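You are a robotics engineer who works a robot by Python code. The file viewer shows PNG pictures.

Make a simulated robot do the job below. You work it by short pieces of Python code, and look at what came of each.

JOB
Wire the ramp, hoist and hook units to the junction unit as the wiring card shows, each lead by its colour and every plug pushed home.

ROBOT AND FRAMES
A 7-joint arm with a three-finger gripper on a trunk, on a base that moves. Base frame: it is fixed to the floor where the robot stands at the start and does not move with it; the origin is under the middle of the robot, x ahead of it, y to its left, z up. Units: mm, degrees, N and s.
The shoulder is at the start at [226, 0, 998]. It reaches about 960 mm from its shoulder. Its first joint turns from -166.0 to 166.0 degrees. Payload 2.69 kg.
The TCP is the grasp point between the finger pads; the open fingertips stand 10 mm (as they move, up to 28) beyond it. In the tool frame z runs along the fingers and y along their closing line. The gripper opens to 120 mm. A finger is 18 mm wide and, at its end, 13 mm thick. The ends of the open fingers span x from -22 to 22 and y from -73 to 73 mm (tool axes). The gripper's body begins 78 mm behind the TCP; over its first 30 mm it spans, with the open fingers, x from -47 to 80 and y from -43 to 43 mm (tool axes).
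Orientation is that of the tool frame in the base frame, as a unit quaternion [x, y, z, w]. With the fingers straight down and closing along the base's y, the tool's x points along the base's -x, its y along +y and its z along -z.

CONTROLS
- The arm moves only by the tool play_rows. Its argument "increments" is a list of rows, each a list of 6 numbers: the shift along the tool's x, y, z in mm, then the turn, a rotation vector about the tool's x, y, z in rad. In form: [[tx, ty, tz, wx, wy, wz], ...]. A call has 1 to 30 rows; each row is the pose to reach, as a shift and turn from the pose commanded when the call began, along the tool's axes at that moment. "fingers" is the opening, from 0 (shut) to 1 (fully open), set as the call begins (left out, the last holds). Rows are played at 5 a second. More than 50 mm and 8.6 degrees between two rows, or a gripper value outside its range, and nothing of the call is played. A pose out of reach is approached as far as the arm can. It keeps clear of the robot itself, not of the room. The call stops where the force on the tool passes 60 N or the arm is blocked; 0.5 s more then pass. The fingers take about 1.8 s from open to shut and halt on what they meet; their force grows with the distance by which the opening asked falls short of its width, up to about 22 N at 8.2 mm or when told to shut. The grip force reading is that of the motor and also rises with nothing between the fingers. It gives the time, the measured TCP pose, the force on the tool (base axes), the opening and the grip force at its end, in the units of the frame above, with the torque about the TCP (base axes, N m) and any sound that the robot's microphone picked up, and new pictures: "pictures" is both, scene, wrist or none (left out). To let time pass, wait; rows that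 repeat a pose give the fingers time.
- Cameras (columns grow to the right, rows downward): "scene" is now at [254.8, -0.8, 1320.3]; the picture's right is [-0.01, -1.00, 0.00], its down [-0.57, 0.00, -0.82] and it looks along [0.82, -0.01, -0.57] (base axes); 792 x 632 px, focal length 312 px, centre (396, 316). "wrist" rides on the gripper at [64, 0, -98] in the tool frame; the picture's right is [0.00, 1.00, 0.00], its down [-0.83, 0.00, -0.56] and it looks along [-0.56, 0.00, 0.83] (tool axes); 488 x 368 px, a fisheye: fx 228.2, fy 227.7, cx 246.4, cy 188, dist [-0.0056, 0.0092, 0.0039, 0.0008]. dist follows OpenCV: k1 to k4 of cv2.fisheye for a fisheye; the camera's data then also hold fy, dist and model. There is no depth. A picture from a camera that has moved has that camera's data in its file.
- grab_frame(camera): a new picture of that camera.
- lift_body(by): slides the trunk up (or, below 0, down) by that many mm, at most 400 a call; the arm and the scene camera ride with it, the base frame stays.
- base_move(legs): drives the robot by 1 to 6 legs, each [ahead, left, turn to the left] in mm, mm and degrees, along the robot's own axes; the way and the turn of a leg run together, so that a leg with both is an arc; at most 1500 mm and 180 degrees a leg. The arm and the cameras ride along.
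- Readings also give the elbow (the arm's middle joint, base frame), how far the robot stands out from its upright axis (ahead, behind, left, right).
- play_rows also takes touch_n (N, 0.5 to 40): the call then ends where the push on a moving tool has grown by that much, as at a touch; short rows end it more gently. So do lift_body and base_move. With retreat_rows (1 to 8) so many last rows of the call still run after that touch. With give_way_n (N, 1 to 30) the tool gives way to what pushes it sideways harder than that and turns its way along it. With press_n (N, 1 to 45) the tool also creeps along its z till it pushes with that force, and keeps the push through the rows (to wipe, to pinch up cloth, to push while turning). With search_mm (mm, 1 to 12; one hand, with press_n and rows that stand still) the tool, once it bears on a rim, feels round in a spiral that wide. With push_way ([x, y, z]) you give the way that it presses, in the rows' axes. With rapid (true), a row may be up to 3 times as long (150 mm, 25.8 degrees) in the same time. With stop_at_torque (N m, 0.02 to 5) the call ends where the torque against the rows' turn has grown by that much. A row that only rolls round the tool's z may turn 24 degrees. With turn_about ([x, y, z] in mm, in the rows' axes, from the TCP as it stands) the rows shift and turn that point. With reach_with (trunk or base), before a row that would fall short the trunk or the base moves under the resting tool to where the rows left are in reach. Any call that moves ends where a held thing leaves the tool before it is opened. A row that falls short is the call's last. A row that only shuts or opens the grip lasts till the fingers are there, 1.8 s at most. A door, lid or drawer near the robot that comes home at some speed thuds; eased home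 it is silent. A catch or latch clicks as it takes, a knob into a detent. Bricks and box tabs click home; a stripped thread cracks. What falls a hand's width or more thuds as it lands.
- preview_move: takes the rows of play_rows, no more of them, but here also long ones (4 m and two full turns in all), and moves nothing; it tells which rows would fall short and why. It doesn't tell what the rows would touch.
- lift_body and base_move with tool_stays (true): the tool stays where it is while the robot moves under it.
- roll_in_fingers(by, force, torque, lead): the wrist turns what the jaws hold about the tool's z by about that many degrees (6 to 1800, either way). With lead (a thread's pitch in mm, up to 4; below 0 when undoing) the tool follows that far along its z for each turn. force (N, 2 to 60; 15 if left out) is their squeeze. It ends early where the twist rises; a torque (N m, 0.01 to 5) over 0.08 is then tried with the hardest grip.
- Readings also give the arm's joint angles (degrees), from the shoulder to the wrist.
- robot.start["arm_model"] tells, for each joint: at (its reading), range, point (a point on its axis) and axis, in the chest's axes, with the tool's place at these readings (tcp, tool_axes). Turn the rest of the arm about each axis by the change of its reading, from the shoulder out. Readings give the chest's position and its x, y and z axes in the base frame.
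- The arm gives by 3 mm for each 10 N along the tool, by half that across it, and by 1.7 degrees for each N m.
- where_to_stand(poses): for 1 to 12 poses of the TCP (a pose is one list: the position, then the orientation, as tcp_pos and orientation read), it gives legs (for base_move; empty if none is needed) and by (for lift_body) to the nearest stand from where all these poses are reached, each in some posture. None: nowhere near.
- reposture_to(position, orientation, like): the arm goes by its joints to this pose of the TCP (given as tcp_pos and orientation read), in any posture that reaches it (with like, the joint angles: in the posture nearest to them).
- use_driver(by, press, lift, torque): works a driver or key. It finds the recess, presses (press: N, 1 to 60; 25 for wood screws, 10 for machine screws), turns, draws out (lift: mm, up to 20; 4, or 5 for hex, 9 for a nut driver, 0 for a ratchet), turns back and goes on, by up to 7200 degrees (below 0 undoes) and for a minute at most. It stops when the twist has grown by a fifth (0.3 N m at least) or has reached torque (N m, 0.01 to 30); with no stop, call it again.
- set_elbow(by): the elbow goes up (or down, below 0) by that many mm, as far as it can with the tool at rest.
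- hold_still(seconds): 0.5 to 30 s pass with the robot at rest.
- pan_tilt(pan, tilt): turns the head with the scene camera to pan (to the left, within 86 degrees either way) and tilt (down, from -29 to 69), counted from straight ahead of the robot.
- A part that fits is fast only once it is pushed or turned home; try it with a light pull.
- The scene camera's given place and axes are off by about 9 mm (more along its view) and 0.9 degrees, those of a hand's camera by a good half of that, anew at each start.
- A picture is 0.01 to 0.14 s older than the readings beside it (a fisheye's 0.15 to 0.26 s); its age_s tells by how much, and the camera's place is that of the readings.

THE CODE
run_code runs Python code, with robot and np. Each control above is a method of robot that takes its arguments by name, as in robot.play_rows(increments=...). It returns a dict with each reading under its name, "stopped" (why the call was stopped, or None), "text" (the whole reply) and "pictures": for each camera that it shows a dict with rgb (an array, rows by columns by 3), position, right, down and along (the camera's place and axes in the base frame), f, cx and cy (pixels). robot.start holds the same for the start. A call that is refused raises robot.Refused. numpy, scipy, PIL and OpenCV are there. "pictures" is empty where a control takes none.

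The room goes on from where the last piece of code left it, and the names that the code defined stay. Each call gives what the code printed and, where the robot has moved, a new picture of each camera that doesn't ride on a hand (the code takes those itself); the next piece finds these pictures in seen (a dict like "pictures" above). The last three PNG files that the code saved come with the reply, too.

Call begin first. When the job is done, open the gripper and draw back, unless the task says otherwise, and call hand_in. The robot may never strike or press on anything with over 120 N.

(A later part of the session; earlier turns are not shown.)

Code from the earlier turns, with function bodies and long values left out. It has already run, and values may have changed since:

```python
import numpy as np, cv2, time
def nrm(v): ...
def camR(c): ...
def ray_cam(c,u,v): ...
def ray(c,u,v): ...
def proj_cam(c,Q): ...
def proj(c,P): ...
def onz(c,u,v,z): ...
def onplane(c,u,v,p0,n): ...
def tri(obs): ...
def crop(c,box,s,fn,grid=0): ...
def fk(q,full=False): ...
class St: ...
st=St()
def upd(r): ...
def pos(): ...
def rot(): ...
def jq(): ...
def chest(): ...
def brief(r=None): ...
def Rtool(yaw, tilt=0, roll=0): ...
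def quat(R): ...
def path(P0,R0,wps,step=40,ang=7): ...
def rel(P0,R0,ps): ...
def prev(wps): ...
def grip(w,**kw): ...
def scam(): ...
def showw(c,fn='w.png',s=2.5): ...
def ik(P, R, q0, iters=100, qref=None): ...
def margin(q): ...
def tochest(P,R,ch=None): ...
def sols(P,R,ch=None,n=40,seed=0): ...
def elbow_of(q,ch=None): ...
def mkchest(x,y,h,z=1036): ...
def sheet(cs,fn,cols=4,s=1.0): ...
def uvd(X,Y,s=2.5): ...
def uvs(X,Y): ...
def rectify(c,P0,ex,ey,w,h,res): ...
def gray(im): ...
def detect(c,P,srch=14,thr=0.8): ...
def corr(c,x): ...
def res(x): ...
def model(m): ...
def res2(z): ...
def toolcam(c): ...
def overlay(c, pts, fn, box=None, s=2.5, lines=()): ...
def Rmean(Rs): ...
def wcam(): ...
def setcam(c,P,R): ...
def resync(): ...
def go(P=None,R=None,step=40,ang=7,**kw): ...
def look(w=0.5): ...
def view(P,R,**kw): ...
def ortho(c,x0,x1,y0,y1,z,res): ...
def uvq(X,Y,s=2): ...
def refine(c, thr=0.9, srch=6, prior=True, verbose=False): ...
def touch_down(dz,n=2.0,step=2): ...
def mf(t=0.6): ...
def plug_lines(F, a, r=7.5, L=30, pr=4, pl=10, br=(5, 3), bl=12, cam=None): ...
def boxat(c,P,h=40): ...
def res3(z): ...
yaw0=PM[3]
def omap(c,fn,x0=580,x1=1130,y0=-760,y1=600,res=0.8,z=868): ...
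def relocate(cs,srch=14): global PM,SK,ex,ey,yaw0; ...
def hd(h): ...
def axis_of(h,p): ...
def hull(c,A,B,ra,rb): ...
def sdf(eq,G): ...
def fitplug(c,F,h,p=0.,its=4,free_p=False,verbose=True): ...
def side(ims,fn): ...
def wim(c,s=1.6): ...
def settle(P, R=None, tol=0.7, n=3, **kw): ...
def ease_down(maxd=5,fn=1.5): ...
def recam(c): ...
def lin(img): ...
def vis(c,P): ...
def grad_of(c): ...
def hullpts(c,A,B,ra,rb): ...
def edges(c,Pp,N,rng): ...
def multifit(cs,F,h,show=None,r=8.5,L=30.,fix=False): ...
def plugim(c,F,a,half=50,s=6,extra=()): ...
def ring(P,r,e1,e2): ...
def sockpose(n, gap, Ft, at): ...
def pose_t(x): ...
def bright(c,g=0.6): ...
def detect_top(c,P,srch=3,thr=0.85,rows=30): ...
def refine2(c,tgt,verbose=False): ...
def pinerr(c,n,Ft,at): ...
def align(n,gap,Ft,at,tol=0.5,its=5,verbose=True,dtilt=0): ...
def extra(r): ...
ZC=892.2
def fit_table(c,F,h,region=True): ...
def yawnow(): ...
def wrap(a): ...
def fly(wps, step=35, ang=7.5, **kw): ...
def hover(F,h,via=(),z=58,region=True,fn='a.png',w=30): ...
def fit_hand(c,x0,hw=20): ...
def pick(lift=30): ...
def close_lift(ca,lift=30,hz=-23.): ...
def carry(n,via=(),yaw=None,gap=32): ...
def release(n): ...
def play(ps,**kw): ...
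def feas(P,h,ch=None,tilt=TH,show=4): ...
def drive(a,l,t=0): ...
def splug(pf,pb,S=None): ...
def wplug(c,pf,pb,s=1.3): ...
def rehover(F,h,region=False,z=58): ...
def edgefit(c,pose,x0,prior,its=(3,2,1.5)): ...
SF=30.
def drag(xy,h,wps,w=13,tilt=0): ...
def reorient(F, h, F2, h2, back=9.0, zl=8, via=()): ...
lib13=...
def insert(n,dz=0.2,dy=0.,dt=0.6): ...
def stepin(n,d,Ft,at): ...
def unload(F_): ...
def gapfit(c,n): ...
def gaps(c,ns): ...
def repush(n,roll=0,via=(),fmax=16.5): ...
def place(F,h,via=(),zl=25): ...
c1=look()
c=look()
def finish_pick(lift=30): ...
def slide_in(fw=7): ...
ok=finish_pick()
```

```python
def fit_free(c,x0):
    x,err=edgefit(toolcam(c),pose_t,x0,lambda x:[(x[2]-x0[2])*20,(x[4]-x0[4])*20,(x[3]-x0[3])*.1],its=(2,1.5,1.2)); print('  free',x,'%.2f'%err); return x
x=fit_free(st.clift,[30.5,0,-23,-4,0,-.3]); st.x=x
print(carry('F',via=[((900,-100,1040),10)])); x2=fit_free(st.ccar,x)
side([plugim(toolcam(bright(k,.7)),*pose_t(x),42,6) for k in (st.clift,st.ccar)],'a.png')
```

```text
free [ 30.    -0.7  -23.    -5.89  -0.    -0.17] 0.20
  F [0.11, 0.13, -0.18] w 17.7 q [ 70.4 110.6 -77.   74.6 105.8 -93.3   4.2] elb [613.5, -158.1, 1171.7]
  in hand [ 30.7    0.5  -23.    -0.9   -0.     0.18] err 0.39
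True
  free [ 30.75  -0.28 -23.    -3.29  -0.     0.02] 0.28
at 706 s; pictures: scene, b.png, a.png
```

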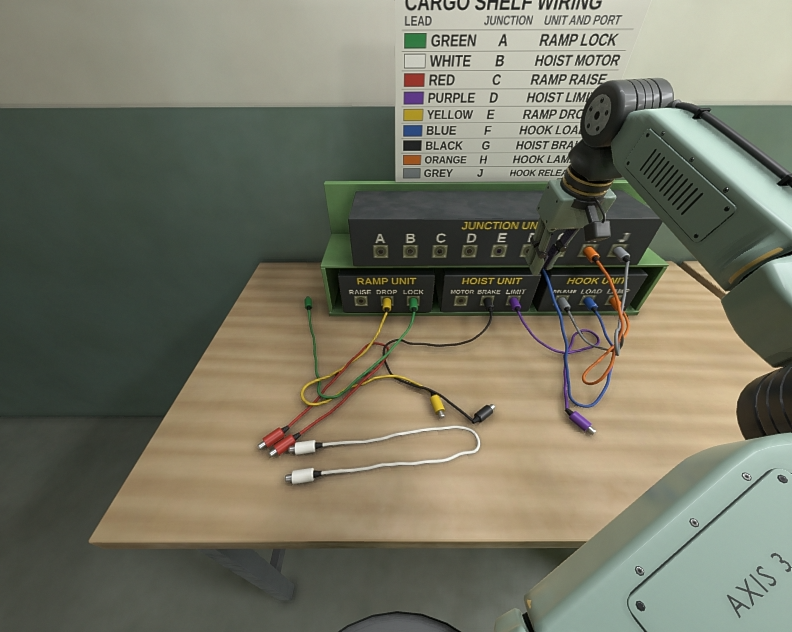

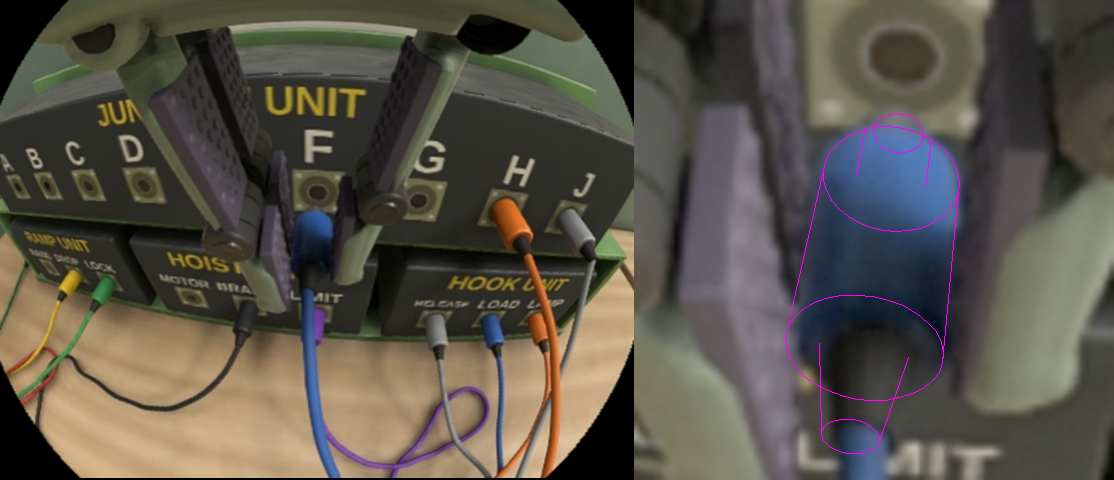

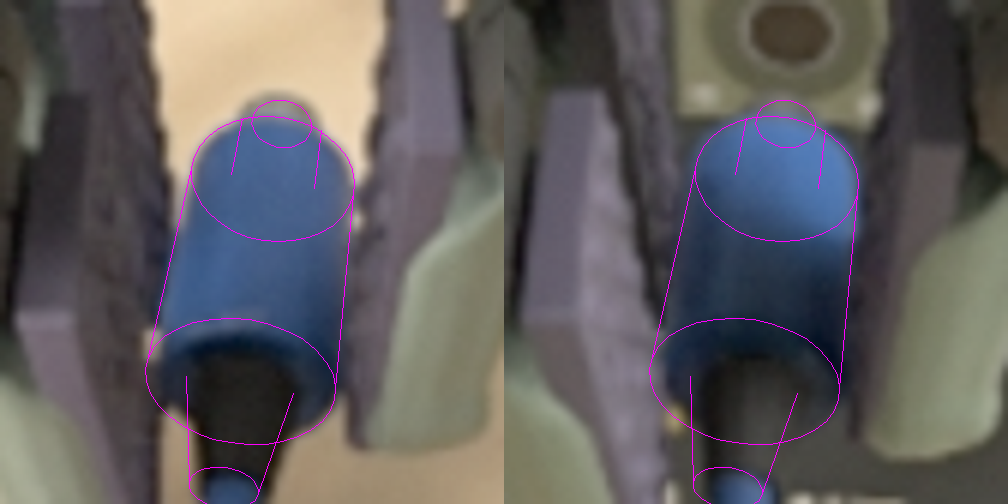

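```python
st.x=np.array([30.1,-.35,-23,-3.2,0,0])
if insert('F'):
    release('F')
    fly([((930,-80,1090),0)])
    print(reorient((813,-12),-53,(808,-50),-100,via=()))
```

```text
depth/force: -0.9/-0 0.4/3 1.9/5 3.5/7 4.3/11 5.1/13 8.7/10* 9.1/14 9.1/17 | last [ 9.1  -0.41  0.55] [-17.28   1.68  -0.35]
  plug [812.42 -12.21 869.  ] h -51.2 dil -0.28 err 0.11
[ 0.11 -0.01 -0.05]
width 17.8
[ 0.48 -0.3   1.73]
True
at 742 s; pictures: scene, b.png
```

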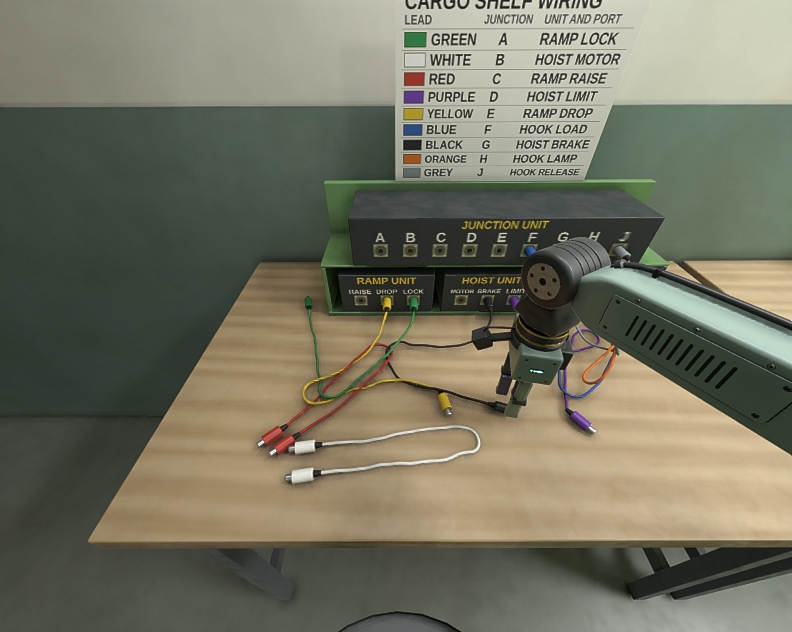

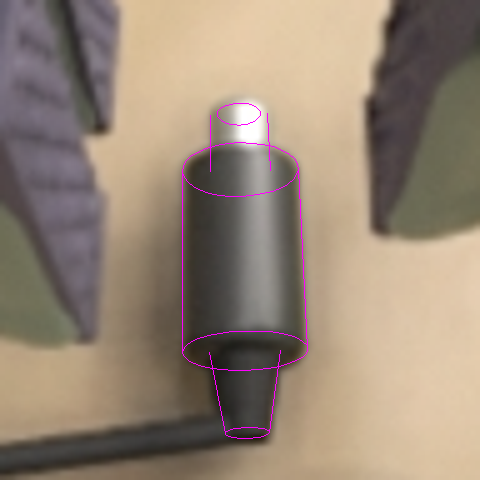

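```python
hover((729,310),99,via=[((810,0,990),-80,10),((780,200,990),40)])
```

```text
plug [730.25 308.13 869.  ] h 99.8 dil 0.21 err 0.12
  q [ 52.   88.1 -64.5 137.6 110.1 -94.6  -7.6] elb [713.5, -111.9, 1032.1]
at 749 s; pictures: scene, a.png
```

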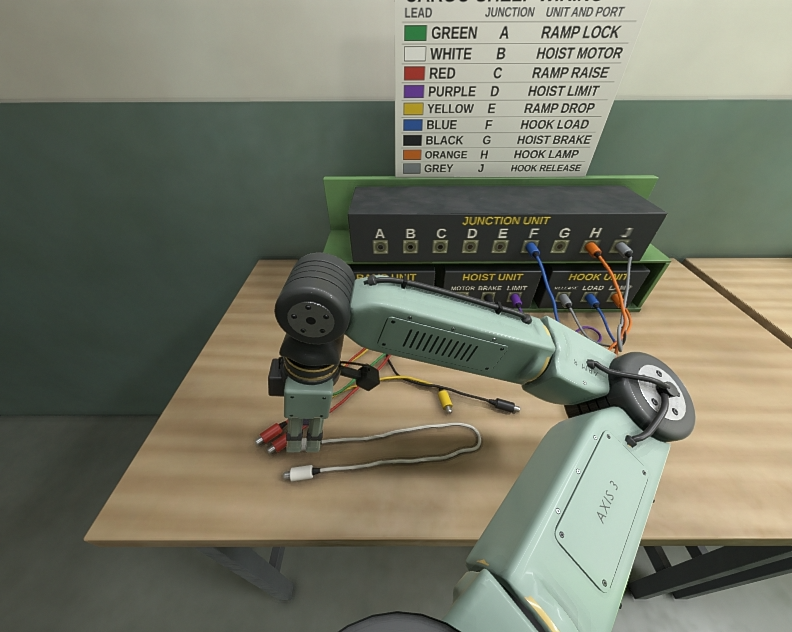

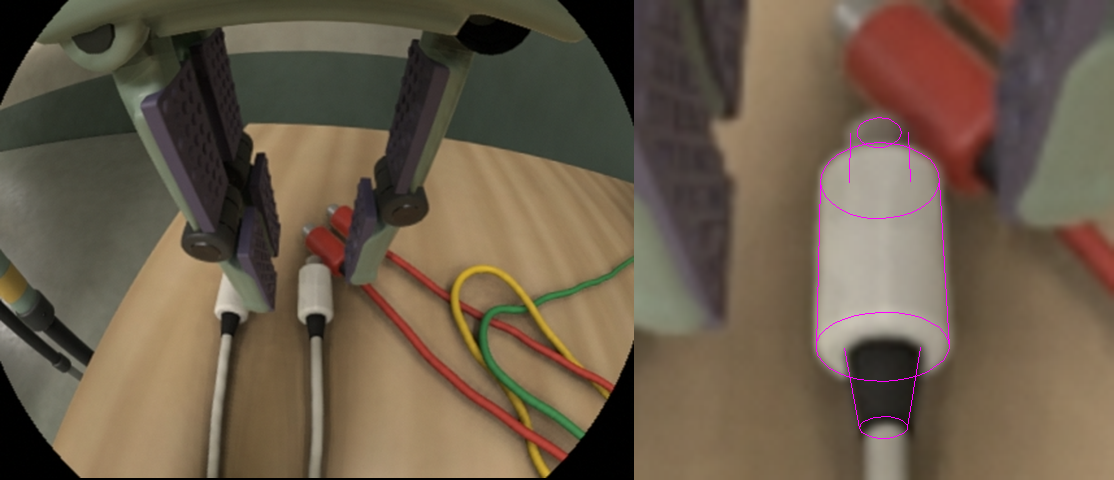

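```python
grip(26)
ok=pick()
if ok: print(carry('MOTOR',via=[((760,230,985),80),((880,60,1000),10),((960,10,965),2)]))
```

```text
plug [730.74 309.2  869.  ] h 99.7 dil 0.28 err 0.16
  contact [ 0.35 -0.99  2.96] z 892.6
  before [ 29.65  -0.37 -23.     0.44  -0.     0.22]
  width 17.6 17.6 F [-0.06, -0.17, -0.25]
  in hand [ 30.02   0.84 -23.    -0.69  -0.     0.19] err 0.20
  F [-0.11, 0.2, 0.28] w 17.6 q [ 66.8  93.7 -75.5  98.   88.3 -91.9  31.7] elb [642.7, -171.5, 1071.4]
  in hand [ 30.31   0.95 -23.     0.36  -0.     0.06] err 0.23
True
at 768 s; pictures: scene, a.png, b.png
```

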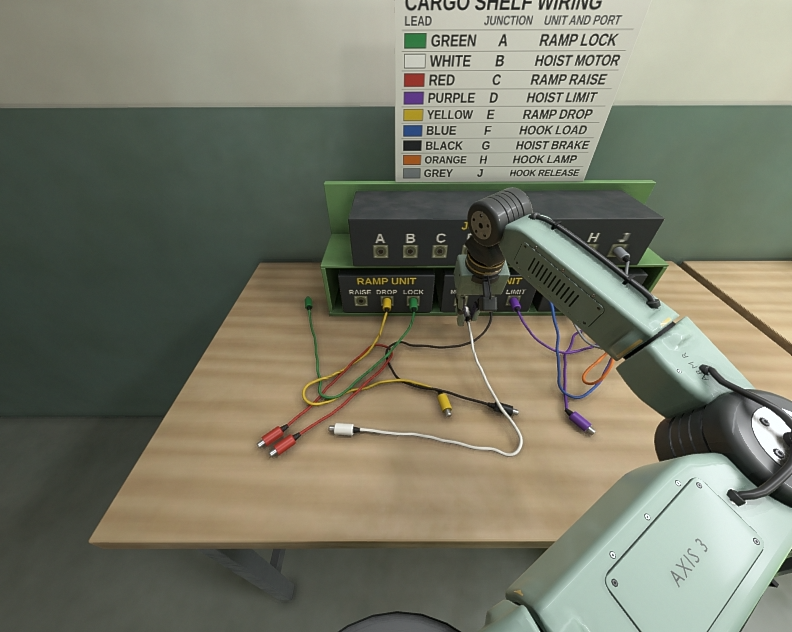

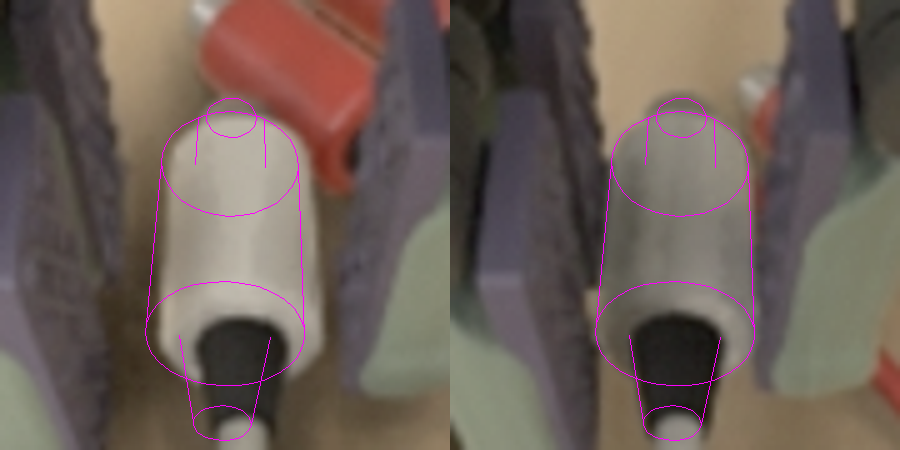

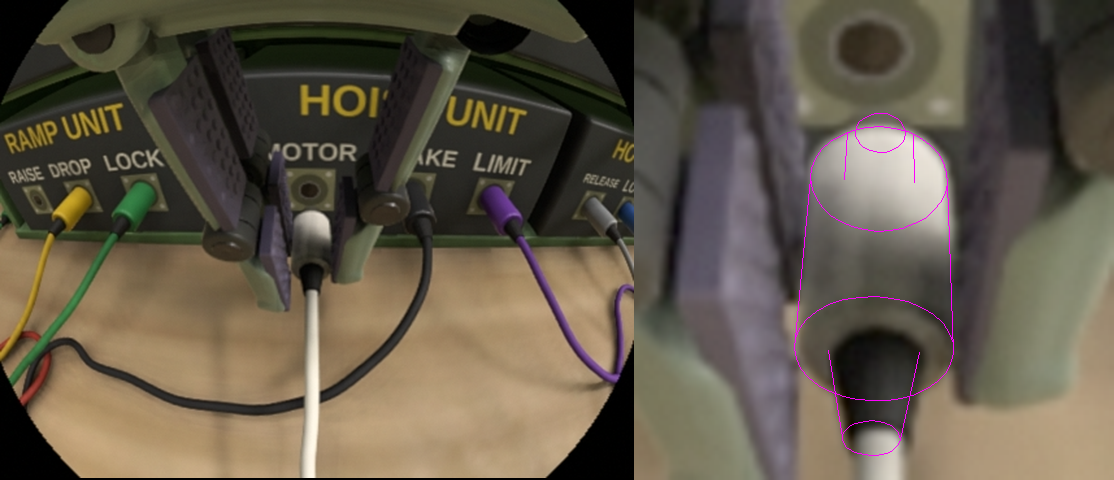

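```python
st.x[3]=0; st.x[0]=29.9
if insert('MOTOR'):
    release('MOTOR')
    fly([((930,60,1010),0,5),((800,300,980),30,0),((780,330,950),50,0)],fingers=1.0); c1=look(); print(jq(),st.r['elbow'])
    omap(c1,'a.png',690,880,220,420,0.3,865)
```

```text
depth/force: 0.6/3 3.1/3 3.5/7 4.1/11 5.2/13 9.0/10* 9.4/12 9.2/15 | last [9.23 0.33 0.24] [-14.94  -1.23   1.32]
[ 36.9 104.9 -72.5 122.8 112.1 -96.3  42.4] [757.0, -28.9, 1137.4]
at 790 s; pictures: scene, b.png, a.png
```

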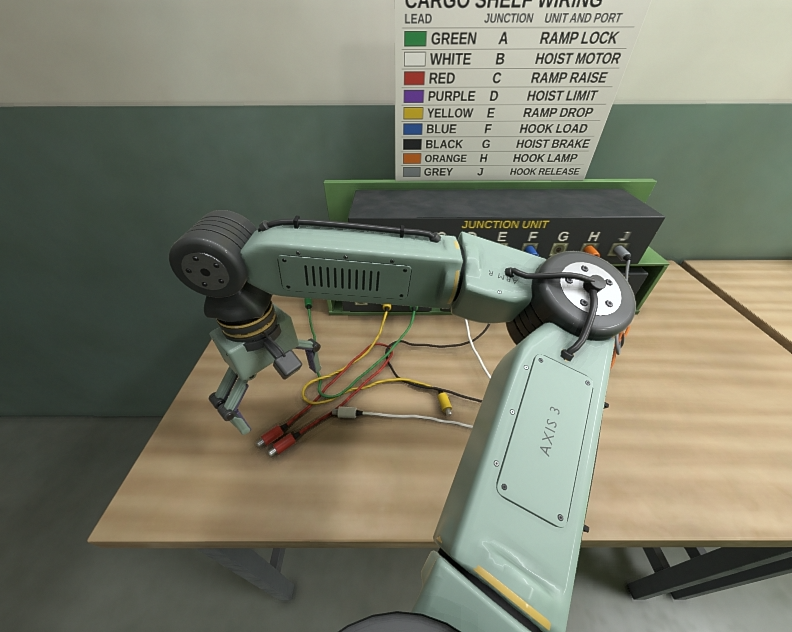

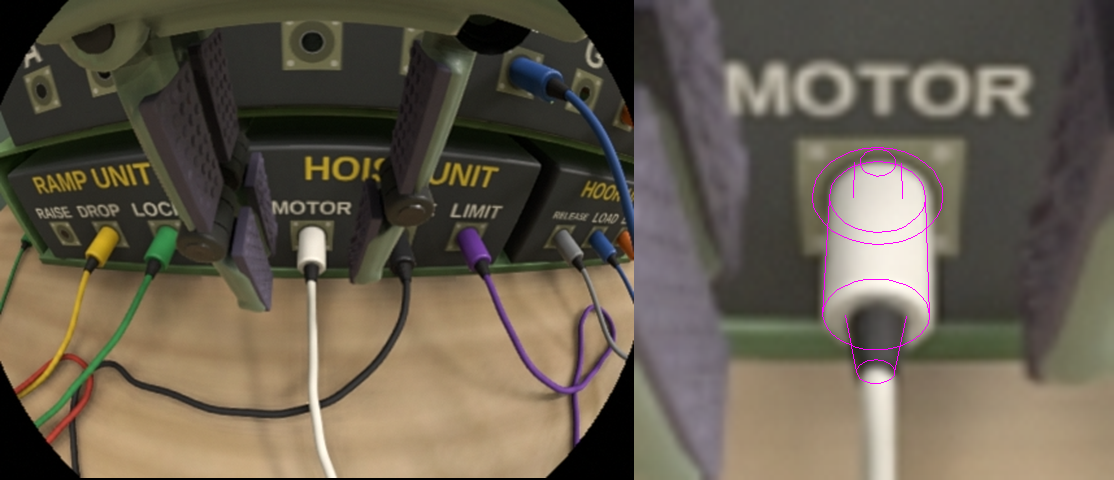

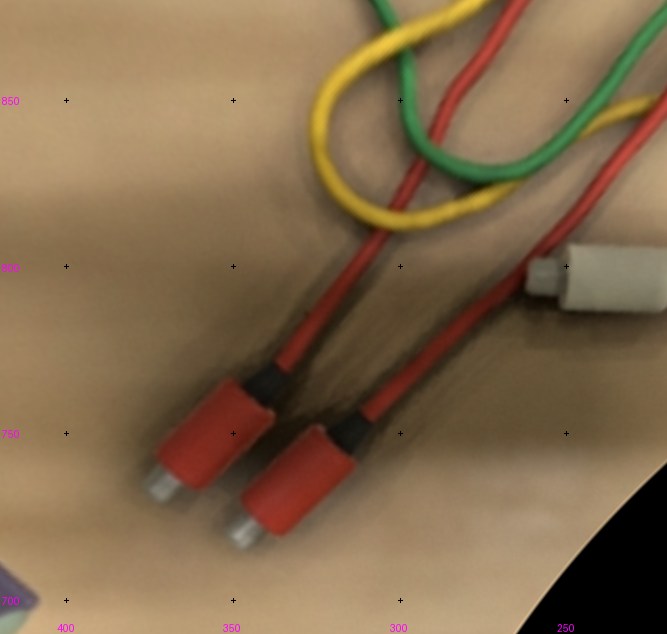

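```python
Pg=np.array([787,321.5,0]); hc=145
fly([(Pg+[0,0,945],hc,0),(Pg+[0,0,915],hc,0)],fingers=13/120); c=settle(Pg+[0,0,903],n=2)
im0=overlay(bright(c,.8),[],None,(150,100,340,290),2.6)
go(st.cmd[0]+[0,0,890.5-c['tcp'][2]],step=3); print(mf()); ease_down(4,1.5); c=wcam()
side([im0,overlay(bright(c,.8),[],None,(150,100,340,290),2.6)],'a.png')
```

```text
[ 0.06  0.35 -0.51]
down 4.0 [-0.44  0.64  2.91] [787.06 321.4  888.02]
at 803 s; pictures: scene, a.png
```

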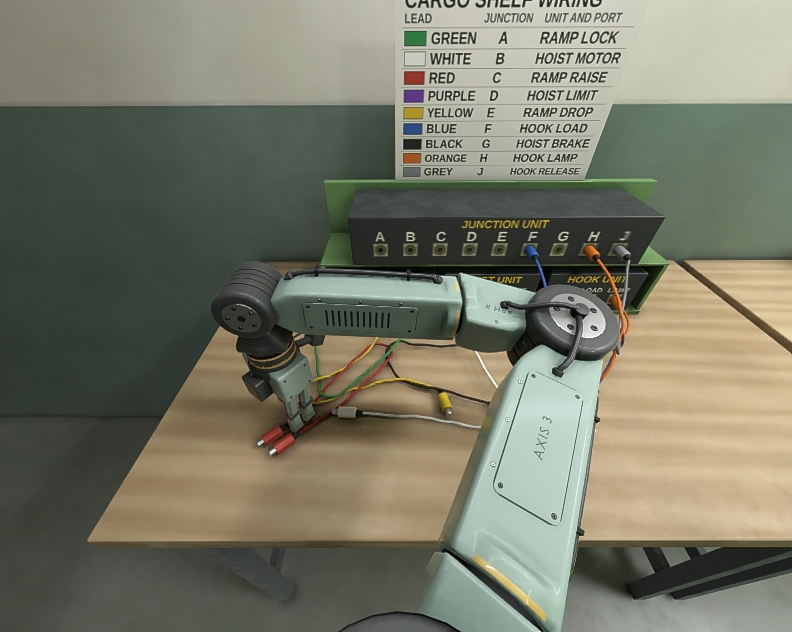

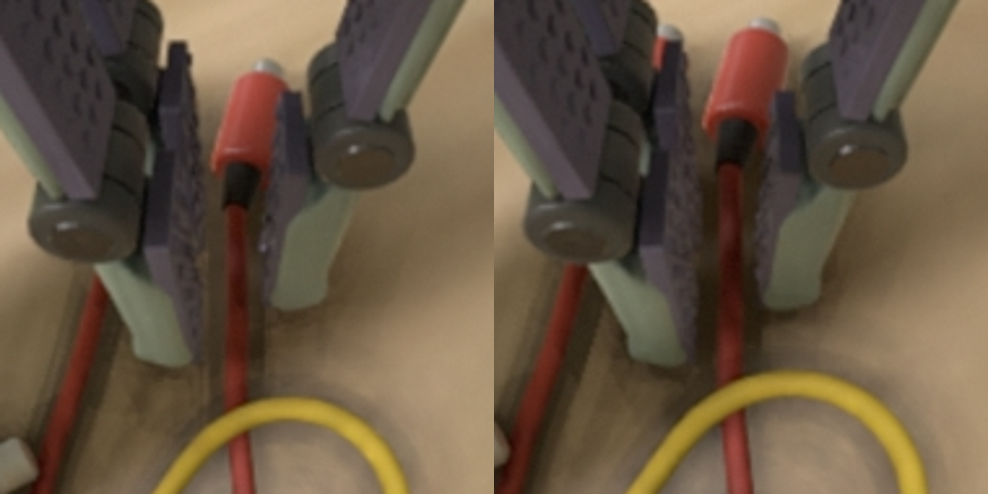

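```python
grip(0); grip(0); print(st.r['grip_width'])
if 2<st.r['grip_width']<7:
    fly([((785,328,915),140,0),((785,350,938),130,0),((790,395,936),110,0)],step=10,ang=4); c=look(); print(st.r['grip_width'],st.r['mean force'])
    im0=wim(c,1.0)
    fly([((795,382,920),110,0),((800,367,903),110,0),((804,356,893),110,0)],step=6,ang=4); c=look(); print(st.r['grip_width'],st.r['mean force'])
    grip(16); go(st.cmd[0]+[0,0,45],step=12); c=view(st.cmd[0]+20*hd(110),None,fingers=.4)
    side([im0,wim(c,1.3)],'a.png'); st.chov=c
```

```text
4.1
4.1 [0.48, -0.36, -0.39]
4.1 [-0.06, 0.07, 0.03]
at 814 s; pictures: scene, a.png
```

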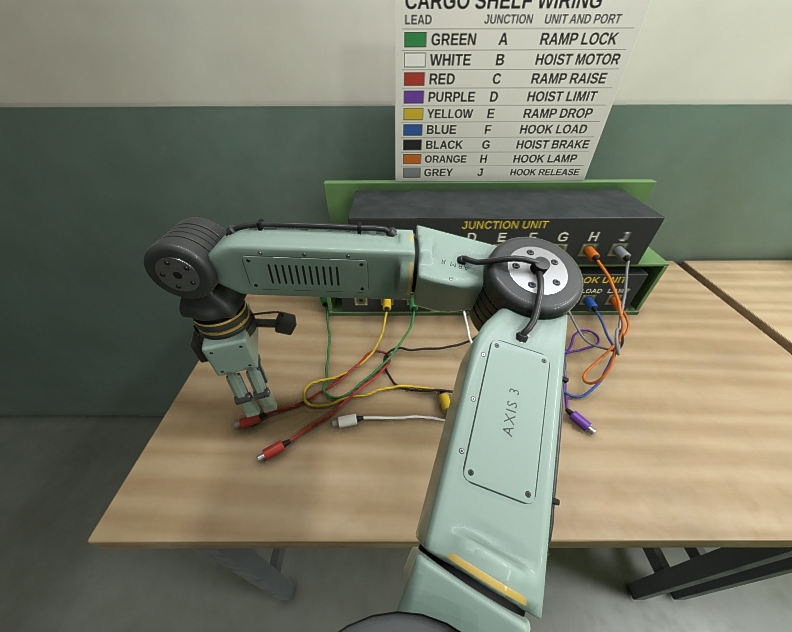

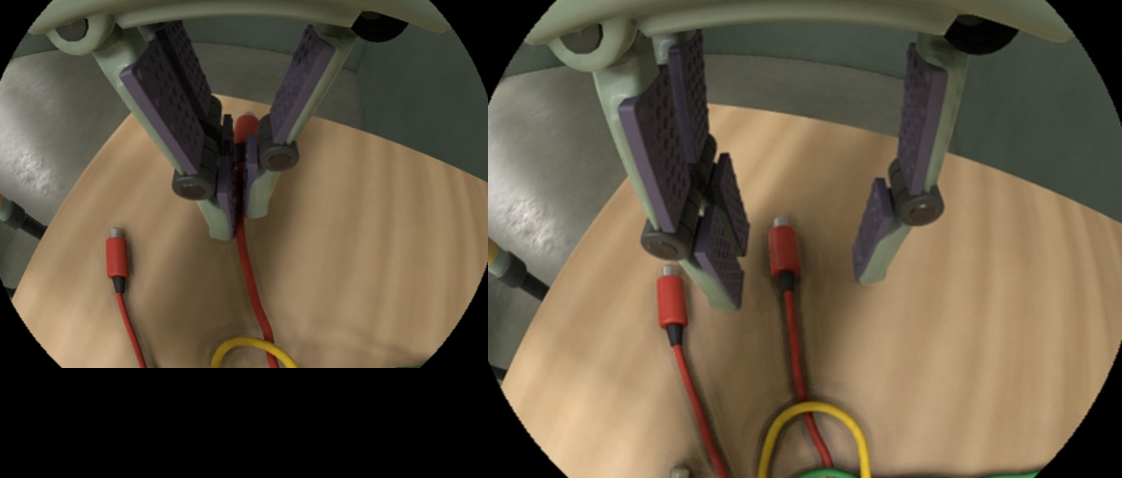

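```python
st.yaw=110; Fr,hr=wplug(st.chov,(294,234),(298,268))
err=hover(Fr,hr,fn='c.png')
if err<.25 and pick():
    print(carry('RAISE',via=[((830,370,960),70),((920,290,970),10)]))
```

```text
[769.79 414.43 869.  ] 117.6
  plug [771.42 412.93 869.  ] h 117.1 dil -0.71 err 0.23
  q [ 34.3  97.5 -75.5 119.6 110.1 -86.3 -26.9] elb [774.7, -21.3, 1093.4]
  plug [770.29 413.07 869.  ] h 117.7 dil -0.31 err 0.23
  contact [1.03 0.09 2.56] z 892.5
  before [ 30.19  -0.22 -23.    -0.51   0.    -0.4 ]
  width 17.6 17.6 F [-0.3, -0.08, -0.4]
  in hand [ 29.67   0.9  -23.    -0.03  -0.    -0.25] err 0.23
  F [-0.11, 0.27, -0.1] w 17.6 q [ 43.6 105.5 -84.6 101.1  93.9 -85.4  59.8] elb [739.0, -65.3, 1138.9]
  in hand [ 29.97   0.7  -23.    -0.32  -0.    -0.14] err 0.29
True
at 833 s; pictures: scene, c.png, a.png, b.png
```

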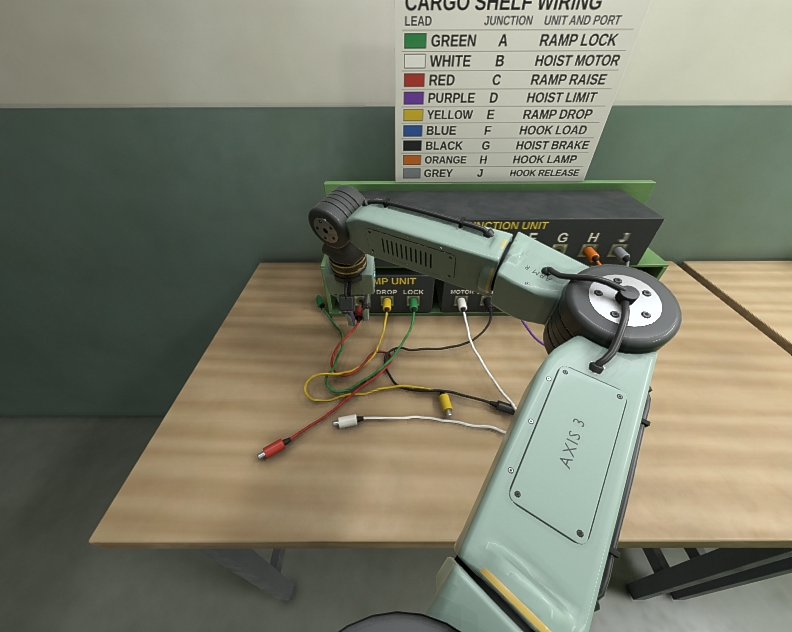

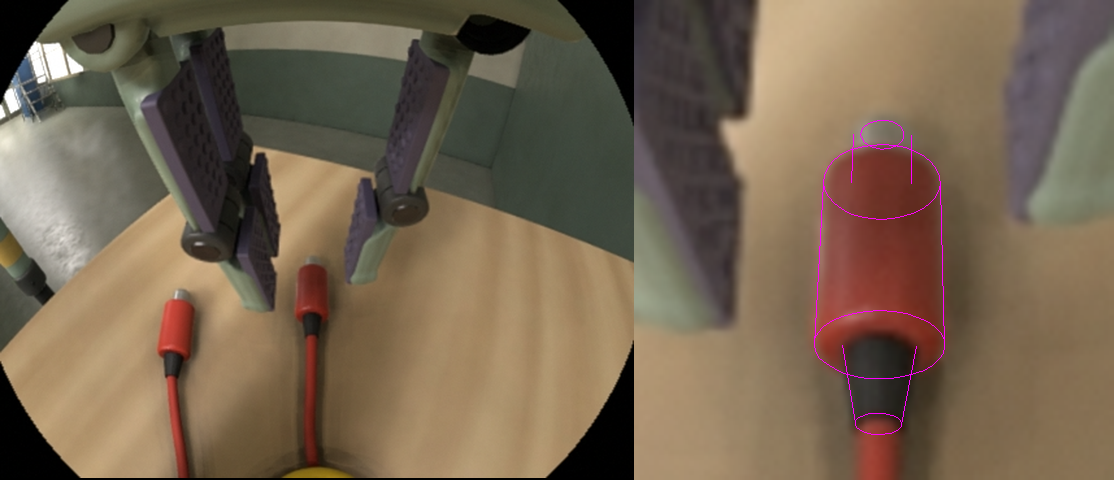

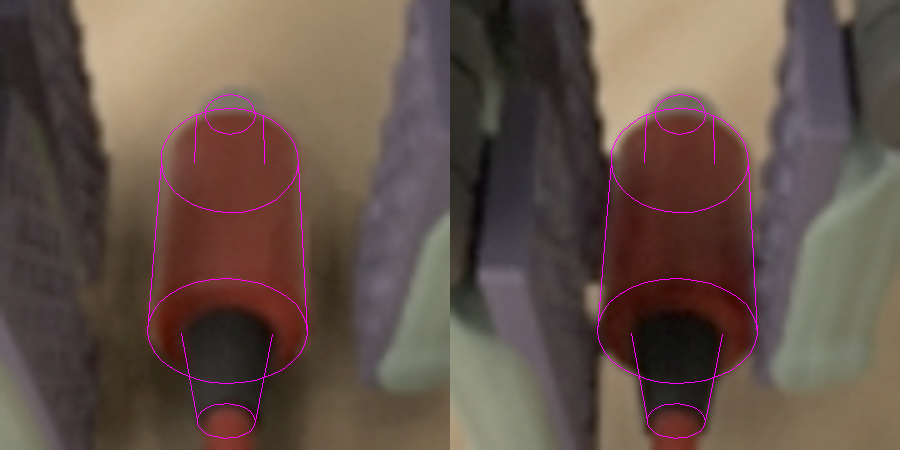

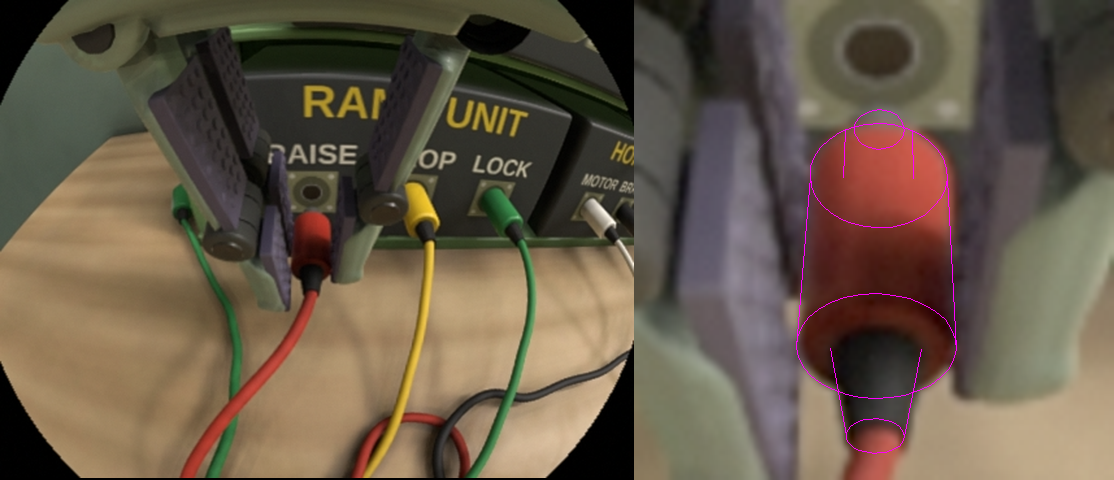

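```python
exec(lib13.replace('F_[0]>-14.5','F_[0]>-15.8').replace('for i in range(4):\n        if snap','for i in range(5):\n        if snap'))
if insert('RAISE'):
    release('RAISE')
    fly([((955,300,1000),-35,10)],fingers=.7); c1=look(); print(gaps(c1,('RAISE','DROP','LOCK','MOTOR')))
    fly([((955,150,1000),-35,10)]); c2=look(); print(gaps(c2,('LOCK','MOTOR','BRAKE','LIMIT')))
    fly([((940,340,1010),10,0)]); c3=look()
    side([wim(c2,1.3),omap(c3,None,850,1150,180,480,0.63,867)],'a.png')
```

```text
depth/force: -0.7/1 1.3/3 3.7/6 3.9/9 4.7/12 7.7/10* 9.5/11 9.1/14 9.1/14 9.0/19 | last [9.04 0.37 0.48] [-19.05  -1.44   0.09]
RAISE 0.3 (1,-1) e0.22 | DROP 0.1 (0,-1) e0.20 | LOCK -0.3 (1,-2) e0.21 | MOTOR 0.7 (0,-0) e0.20 k=2
LOCK -1.9 (1,0) e0.26 | MOTOR 0.5 (-0,-1) e0.21 | BRAKE -0.3 (1,-1) e0.26 | LIMIT 0.3 (1,-2) e0.27 k=4
at 858 s; pictures: scene, b.png, a.png
```

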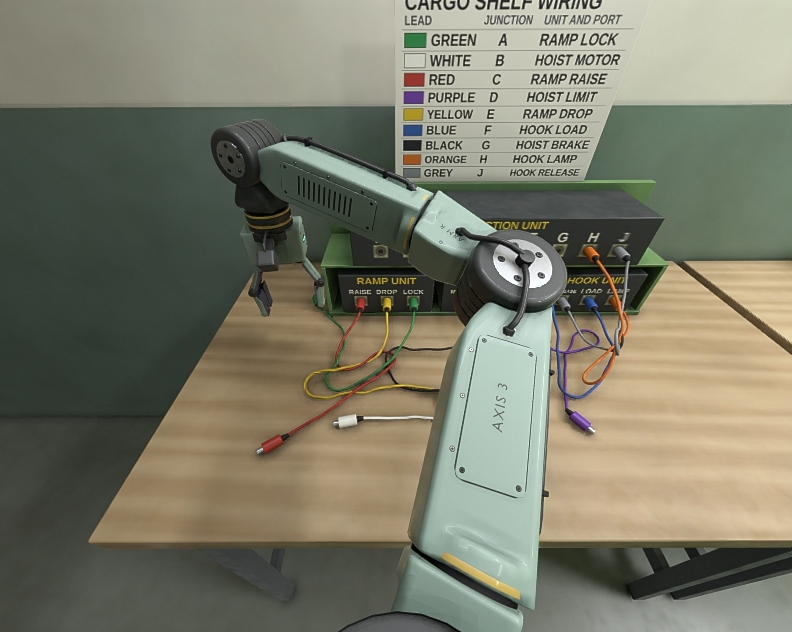

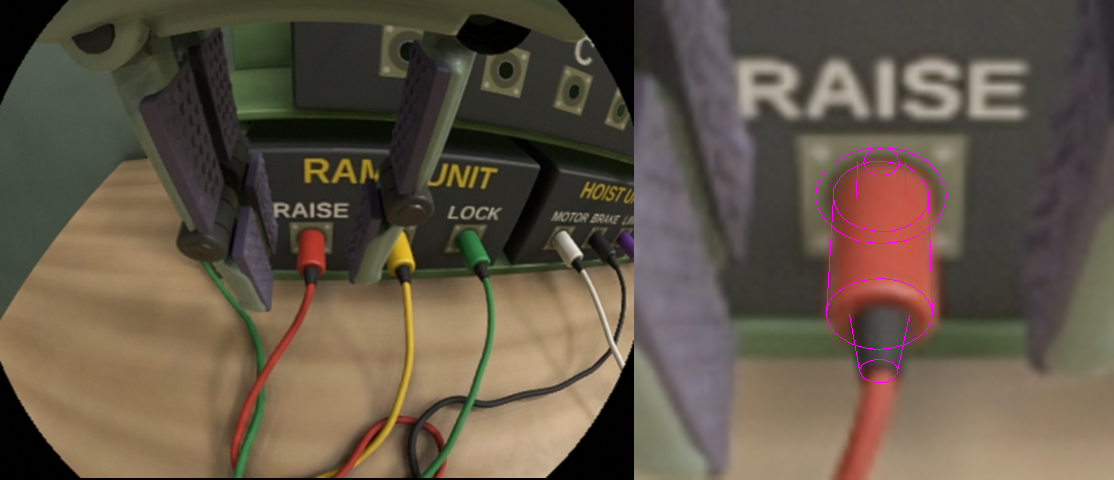

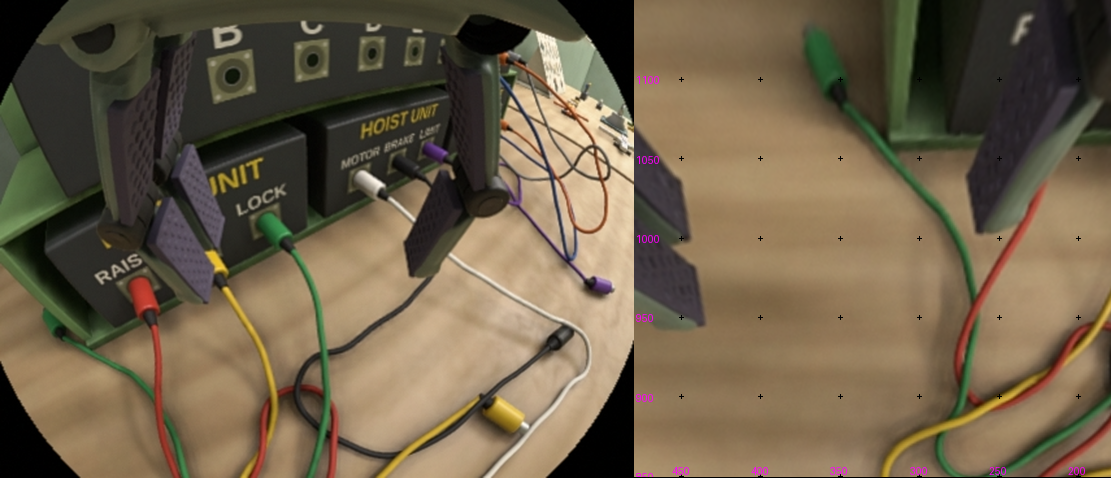

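```python
fly([((930,100,1010),yaw0,14)],fingers=32/120)
repush('MOTOR')
fly([((940,100,1010),0,10),((950,300,985),10,5)],fingers=.45); c1=look()
fly([((975,320,960),-25,8)]); c2=look()
side([omap(k,None,920,1100,210,370,0.3,863) for k in (c1,c2)],'a.png')
print(c1['position'],c2['position'])
```

```text
at [-0.91 -1.9  -0.58] F [-0.6  -0.19  0.08] []
  w 17.9 [-0.22 -1.98  0.1 ]
   -0.7/6 -0.4/12 -0.8/15 -0.5/21 [-20.64  -0.15  -0.21]
[ 881.48  291.16 1068.92] [ 907.11  350.98 1041.95]
at 882 s; pictures: scene, b.png, a.png
```

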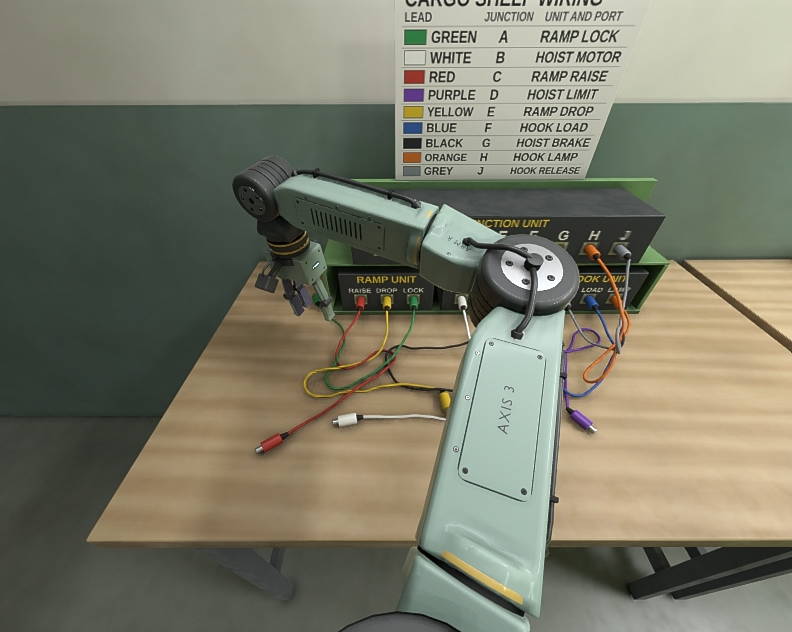

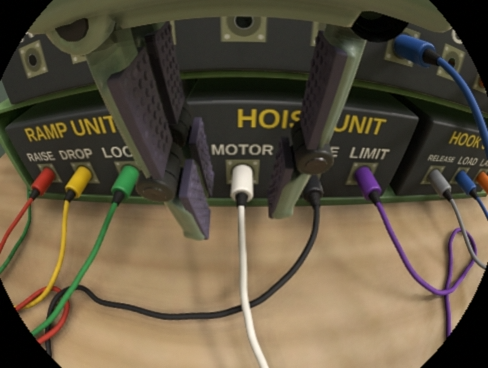

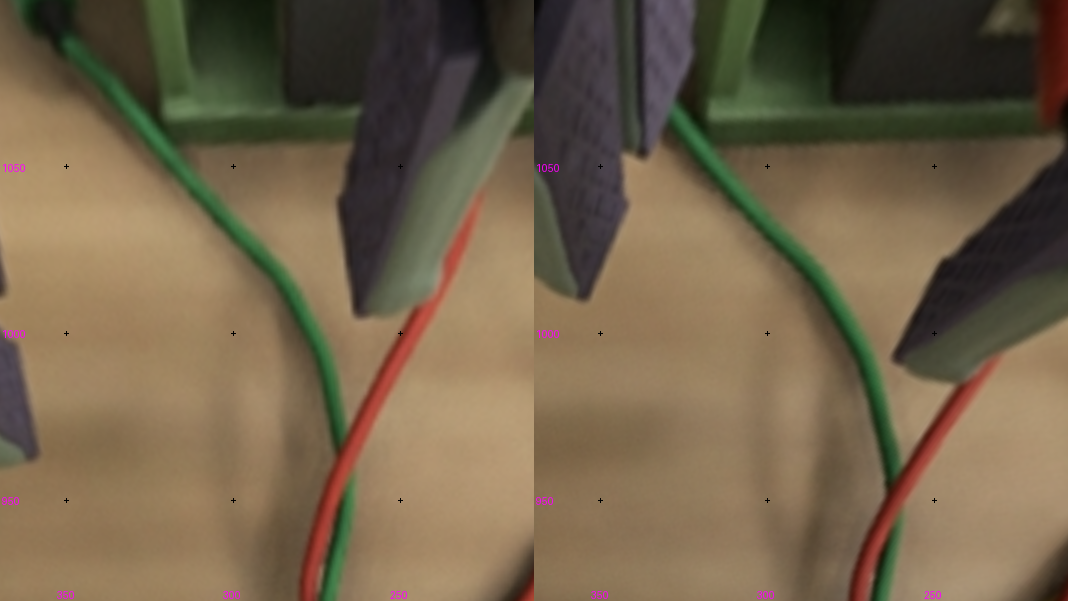

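```python
Pg=np.array([993,273.5,0]); hc=20
fly([((985,290,960),hc,8),(Pg+[0,6,935],hc,8),(Pg+[0,2,915],hc,8)],fingers=13/120,step=15); c=settle(Pg+[0,0,905],n=2); print(st.r['mean force'])
im0=overlay(bright(c,.8),[],None,(150,100,340,290),2.6)
go(st.cmd[0]+[0,0,893-c['tcp'][2]],step=3); print(mf()); ease_down(5,1.5); c=wcam()
grip(0); grip(0); print(st.r['grip_width'])
side([im0,overlay(bright(c,.8),[],None,(150,100,340,290),2.6)],'a.png')
if 2<st.r['grip_width']<7:
    fly([((990,277,897),hc,8),((970,320,897),20,8),((945,385,897),25,8),((945,385,893),25,8)],step=8,ang=3); print(st.r['grip_width'],mf())
    grip(18); go(st.cmd[0]+[0,0,50],step=12); c=view(st.cmd[0]+[20,15,30],None,fingers=.6); st.chov=c
    wim(c,1.3).save('b.png')
```

```text
[0.22, -0.24, -0.05]
[ 0.   -0.02  0.03]
down 5.0 [0.62 0.61 2.46] [992.91 273.28 890.6 ]
4.1
4.1 [ 0.43 -0.57 -0.24]
at 903 s; pictures: scene, a.png, b.png
```

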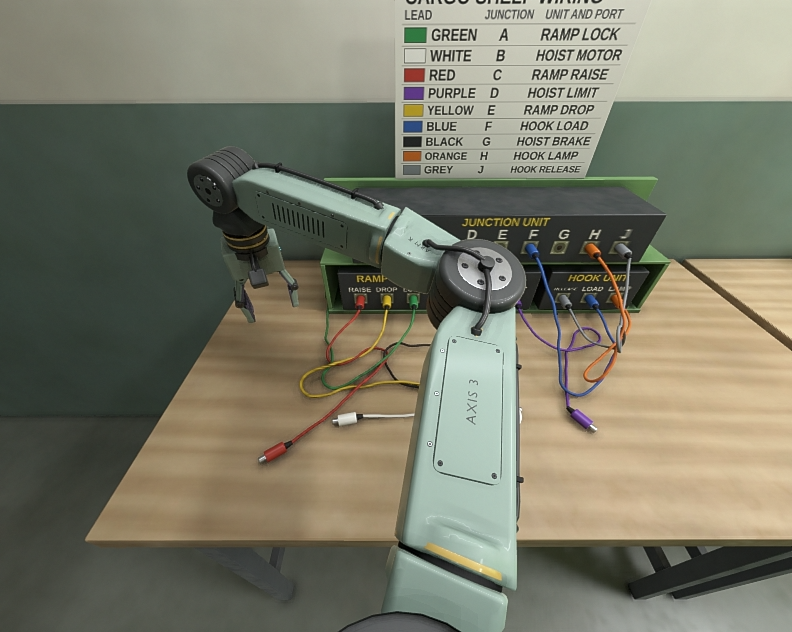

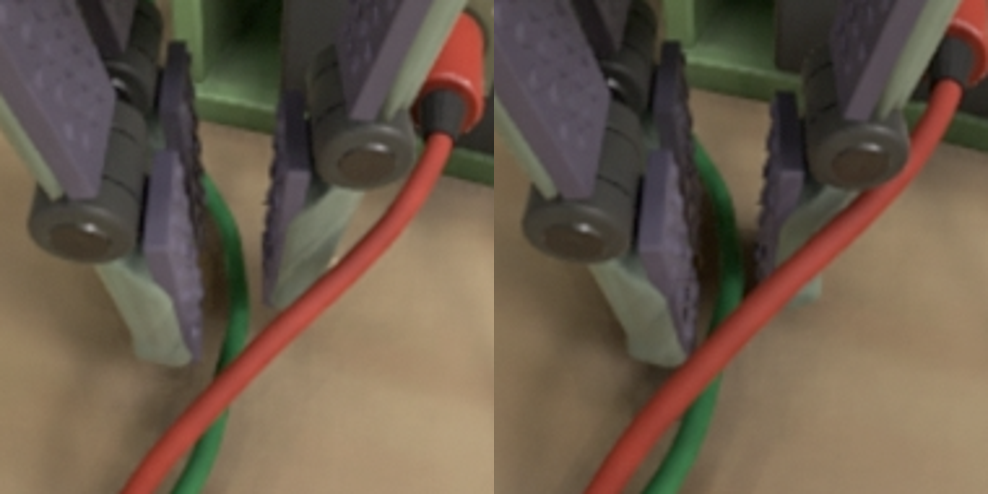

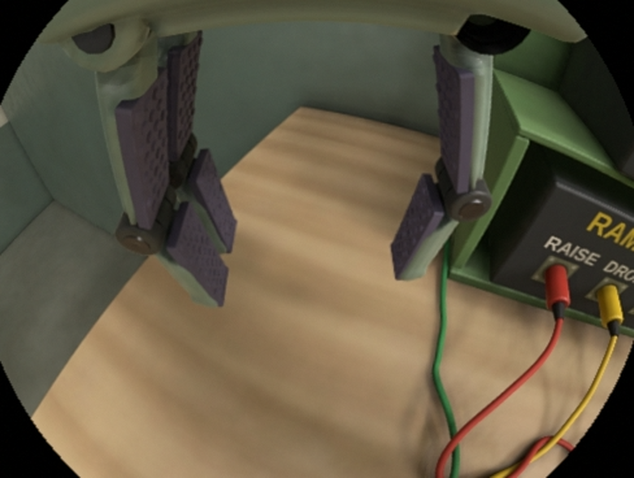

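```python
fly([((1000,440,1020),0,5)],fingers=1.0); c1=look()
fly([((880,320,1000),0,-8)]); c2=look()
side([omap(c1,None,930,1200,290,470,0.4,866),omap(c2,None,760,1030,110,400,0.4,867)],'a.png')
```

```text
at 906 s; pictures: scene, a.png
```

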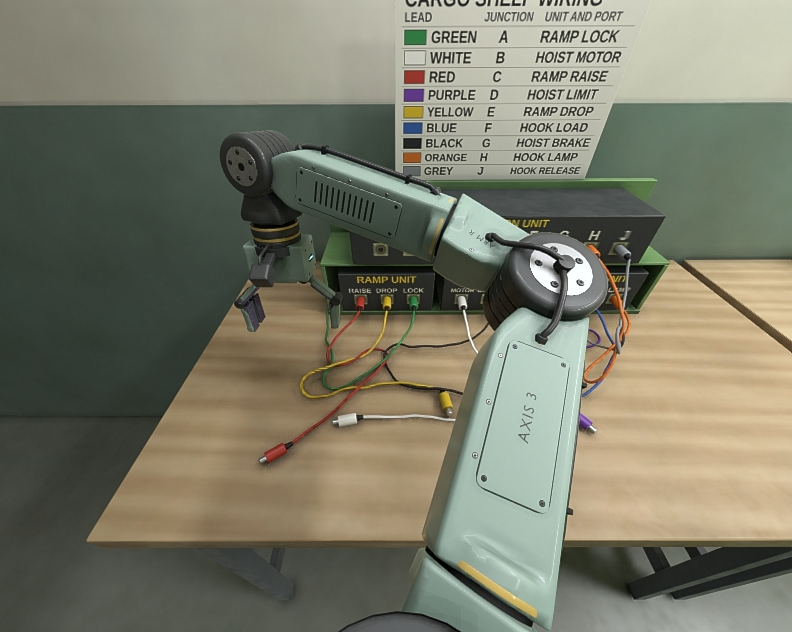

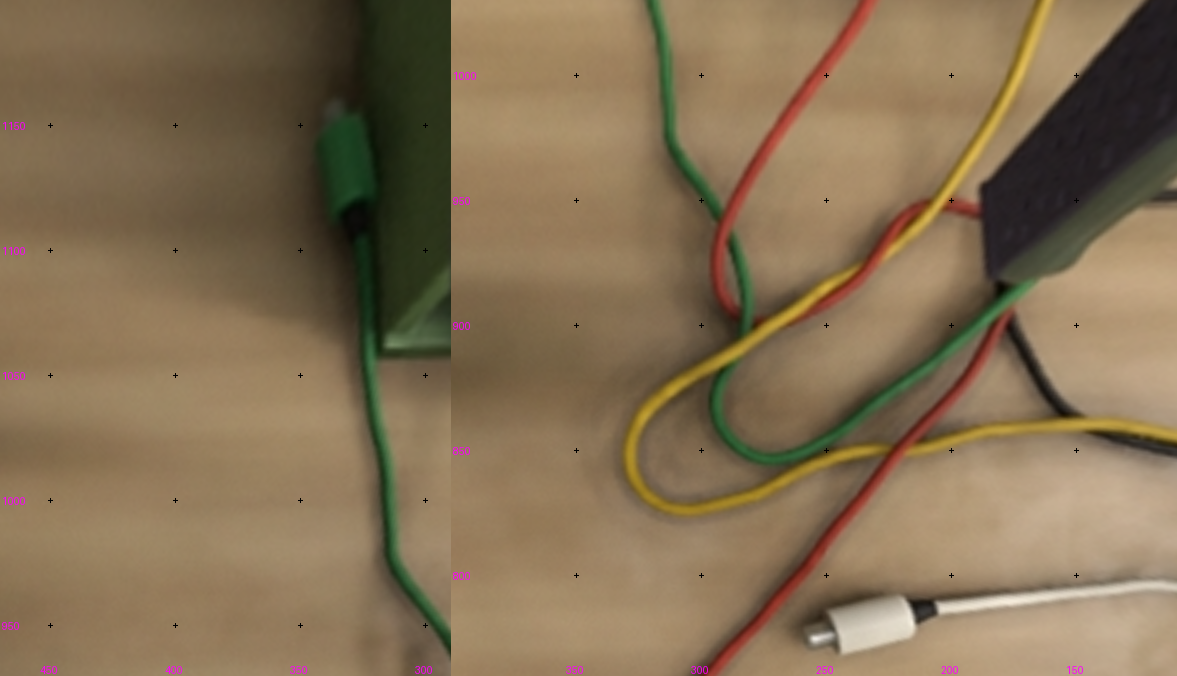

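```python
Pg=np.array([998,314.5,0]); hc=5
fly([((975,315,965),hc,8),(Pg+[0,0,935],hc,8),(Pg+[0,0,915],hc,8)],fingers=14/120,step=15); c=settle(Pg+[0,0,905],n=2)
go(st.cmd[0]+[0,0,892-c['tcp'][2]],step=3); print(mf()); ease_down(5,1.5); c=wcam()
grip(0); grip(0); print(st.r['grip_width'])
im0=overlay(bright(c,.8),[],None,(150,100,340,290),2.4)
if 2<st.r['grip_width']<7:
    fly([((994,318,897),10,8),((975,338,897),55,8),((950,355,897),110,8),((950,355,893),110,8)],step=8,ang=4); print(st.r['grip_width'],mf(2))
    c=wcam(); im1=wim(c,1.1)
    grip(10); grip(20); go(st.cmd[0]+[0,0,50],step=12); fly([((940,380,990),50,0)],fingers=.8); c=look(1.5); st.chov=c
    side([im0,im1,omap(c,None,880,1170,270,560,0.62,868)],'a.png')
```

```text
[-0.07  0.32  0.35]
down 3.0 [0.76 0.4  2.76] [999.7  313.87 890.47]
3.1
3.1 [ 0.    0.1  -0.17]
at 933 s; pictures: scene, a.png
```

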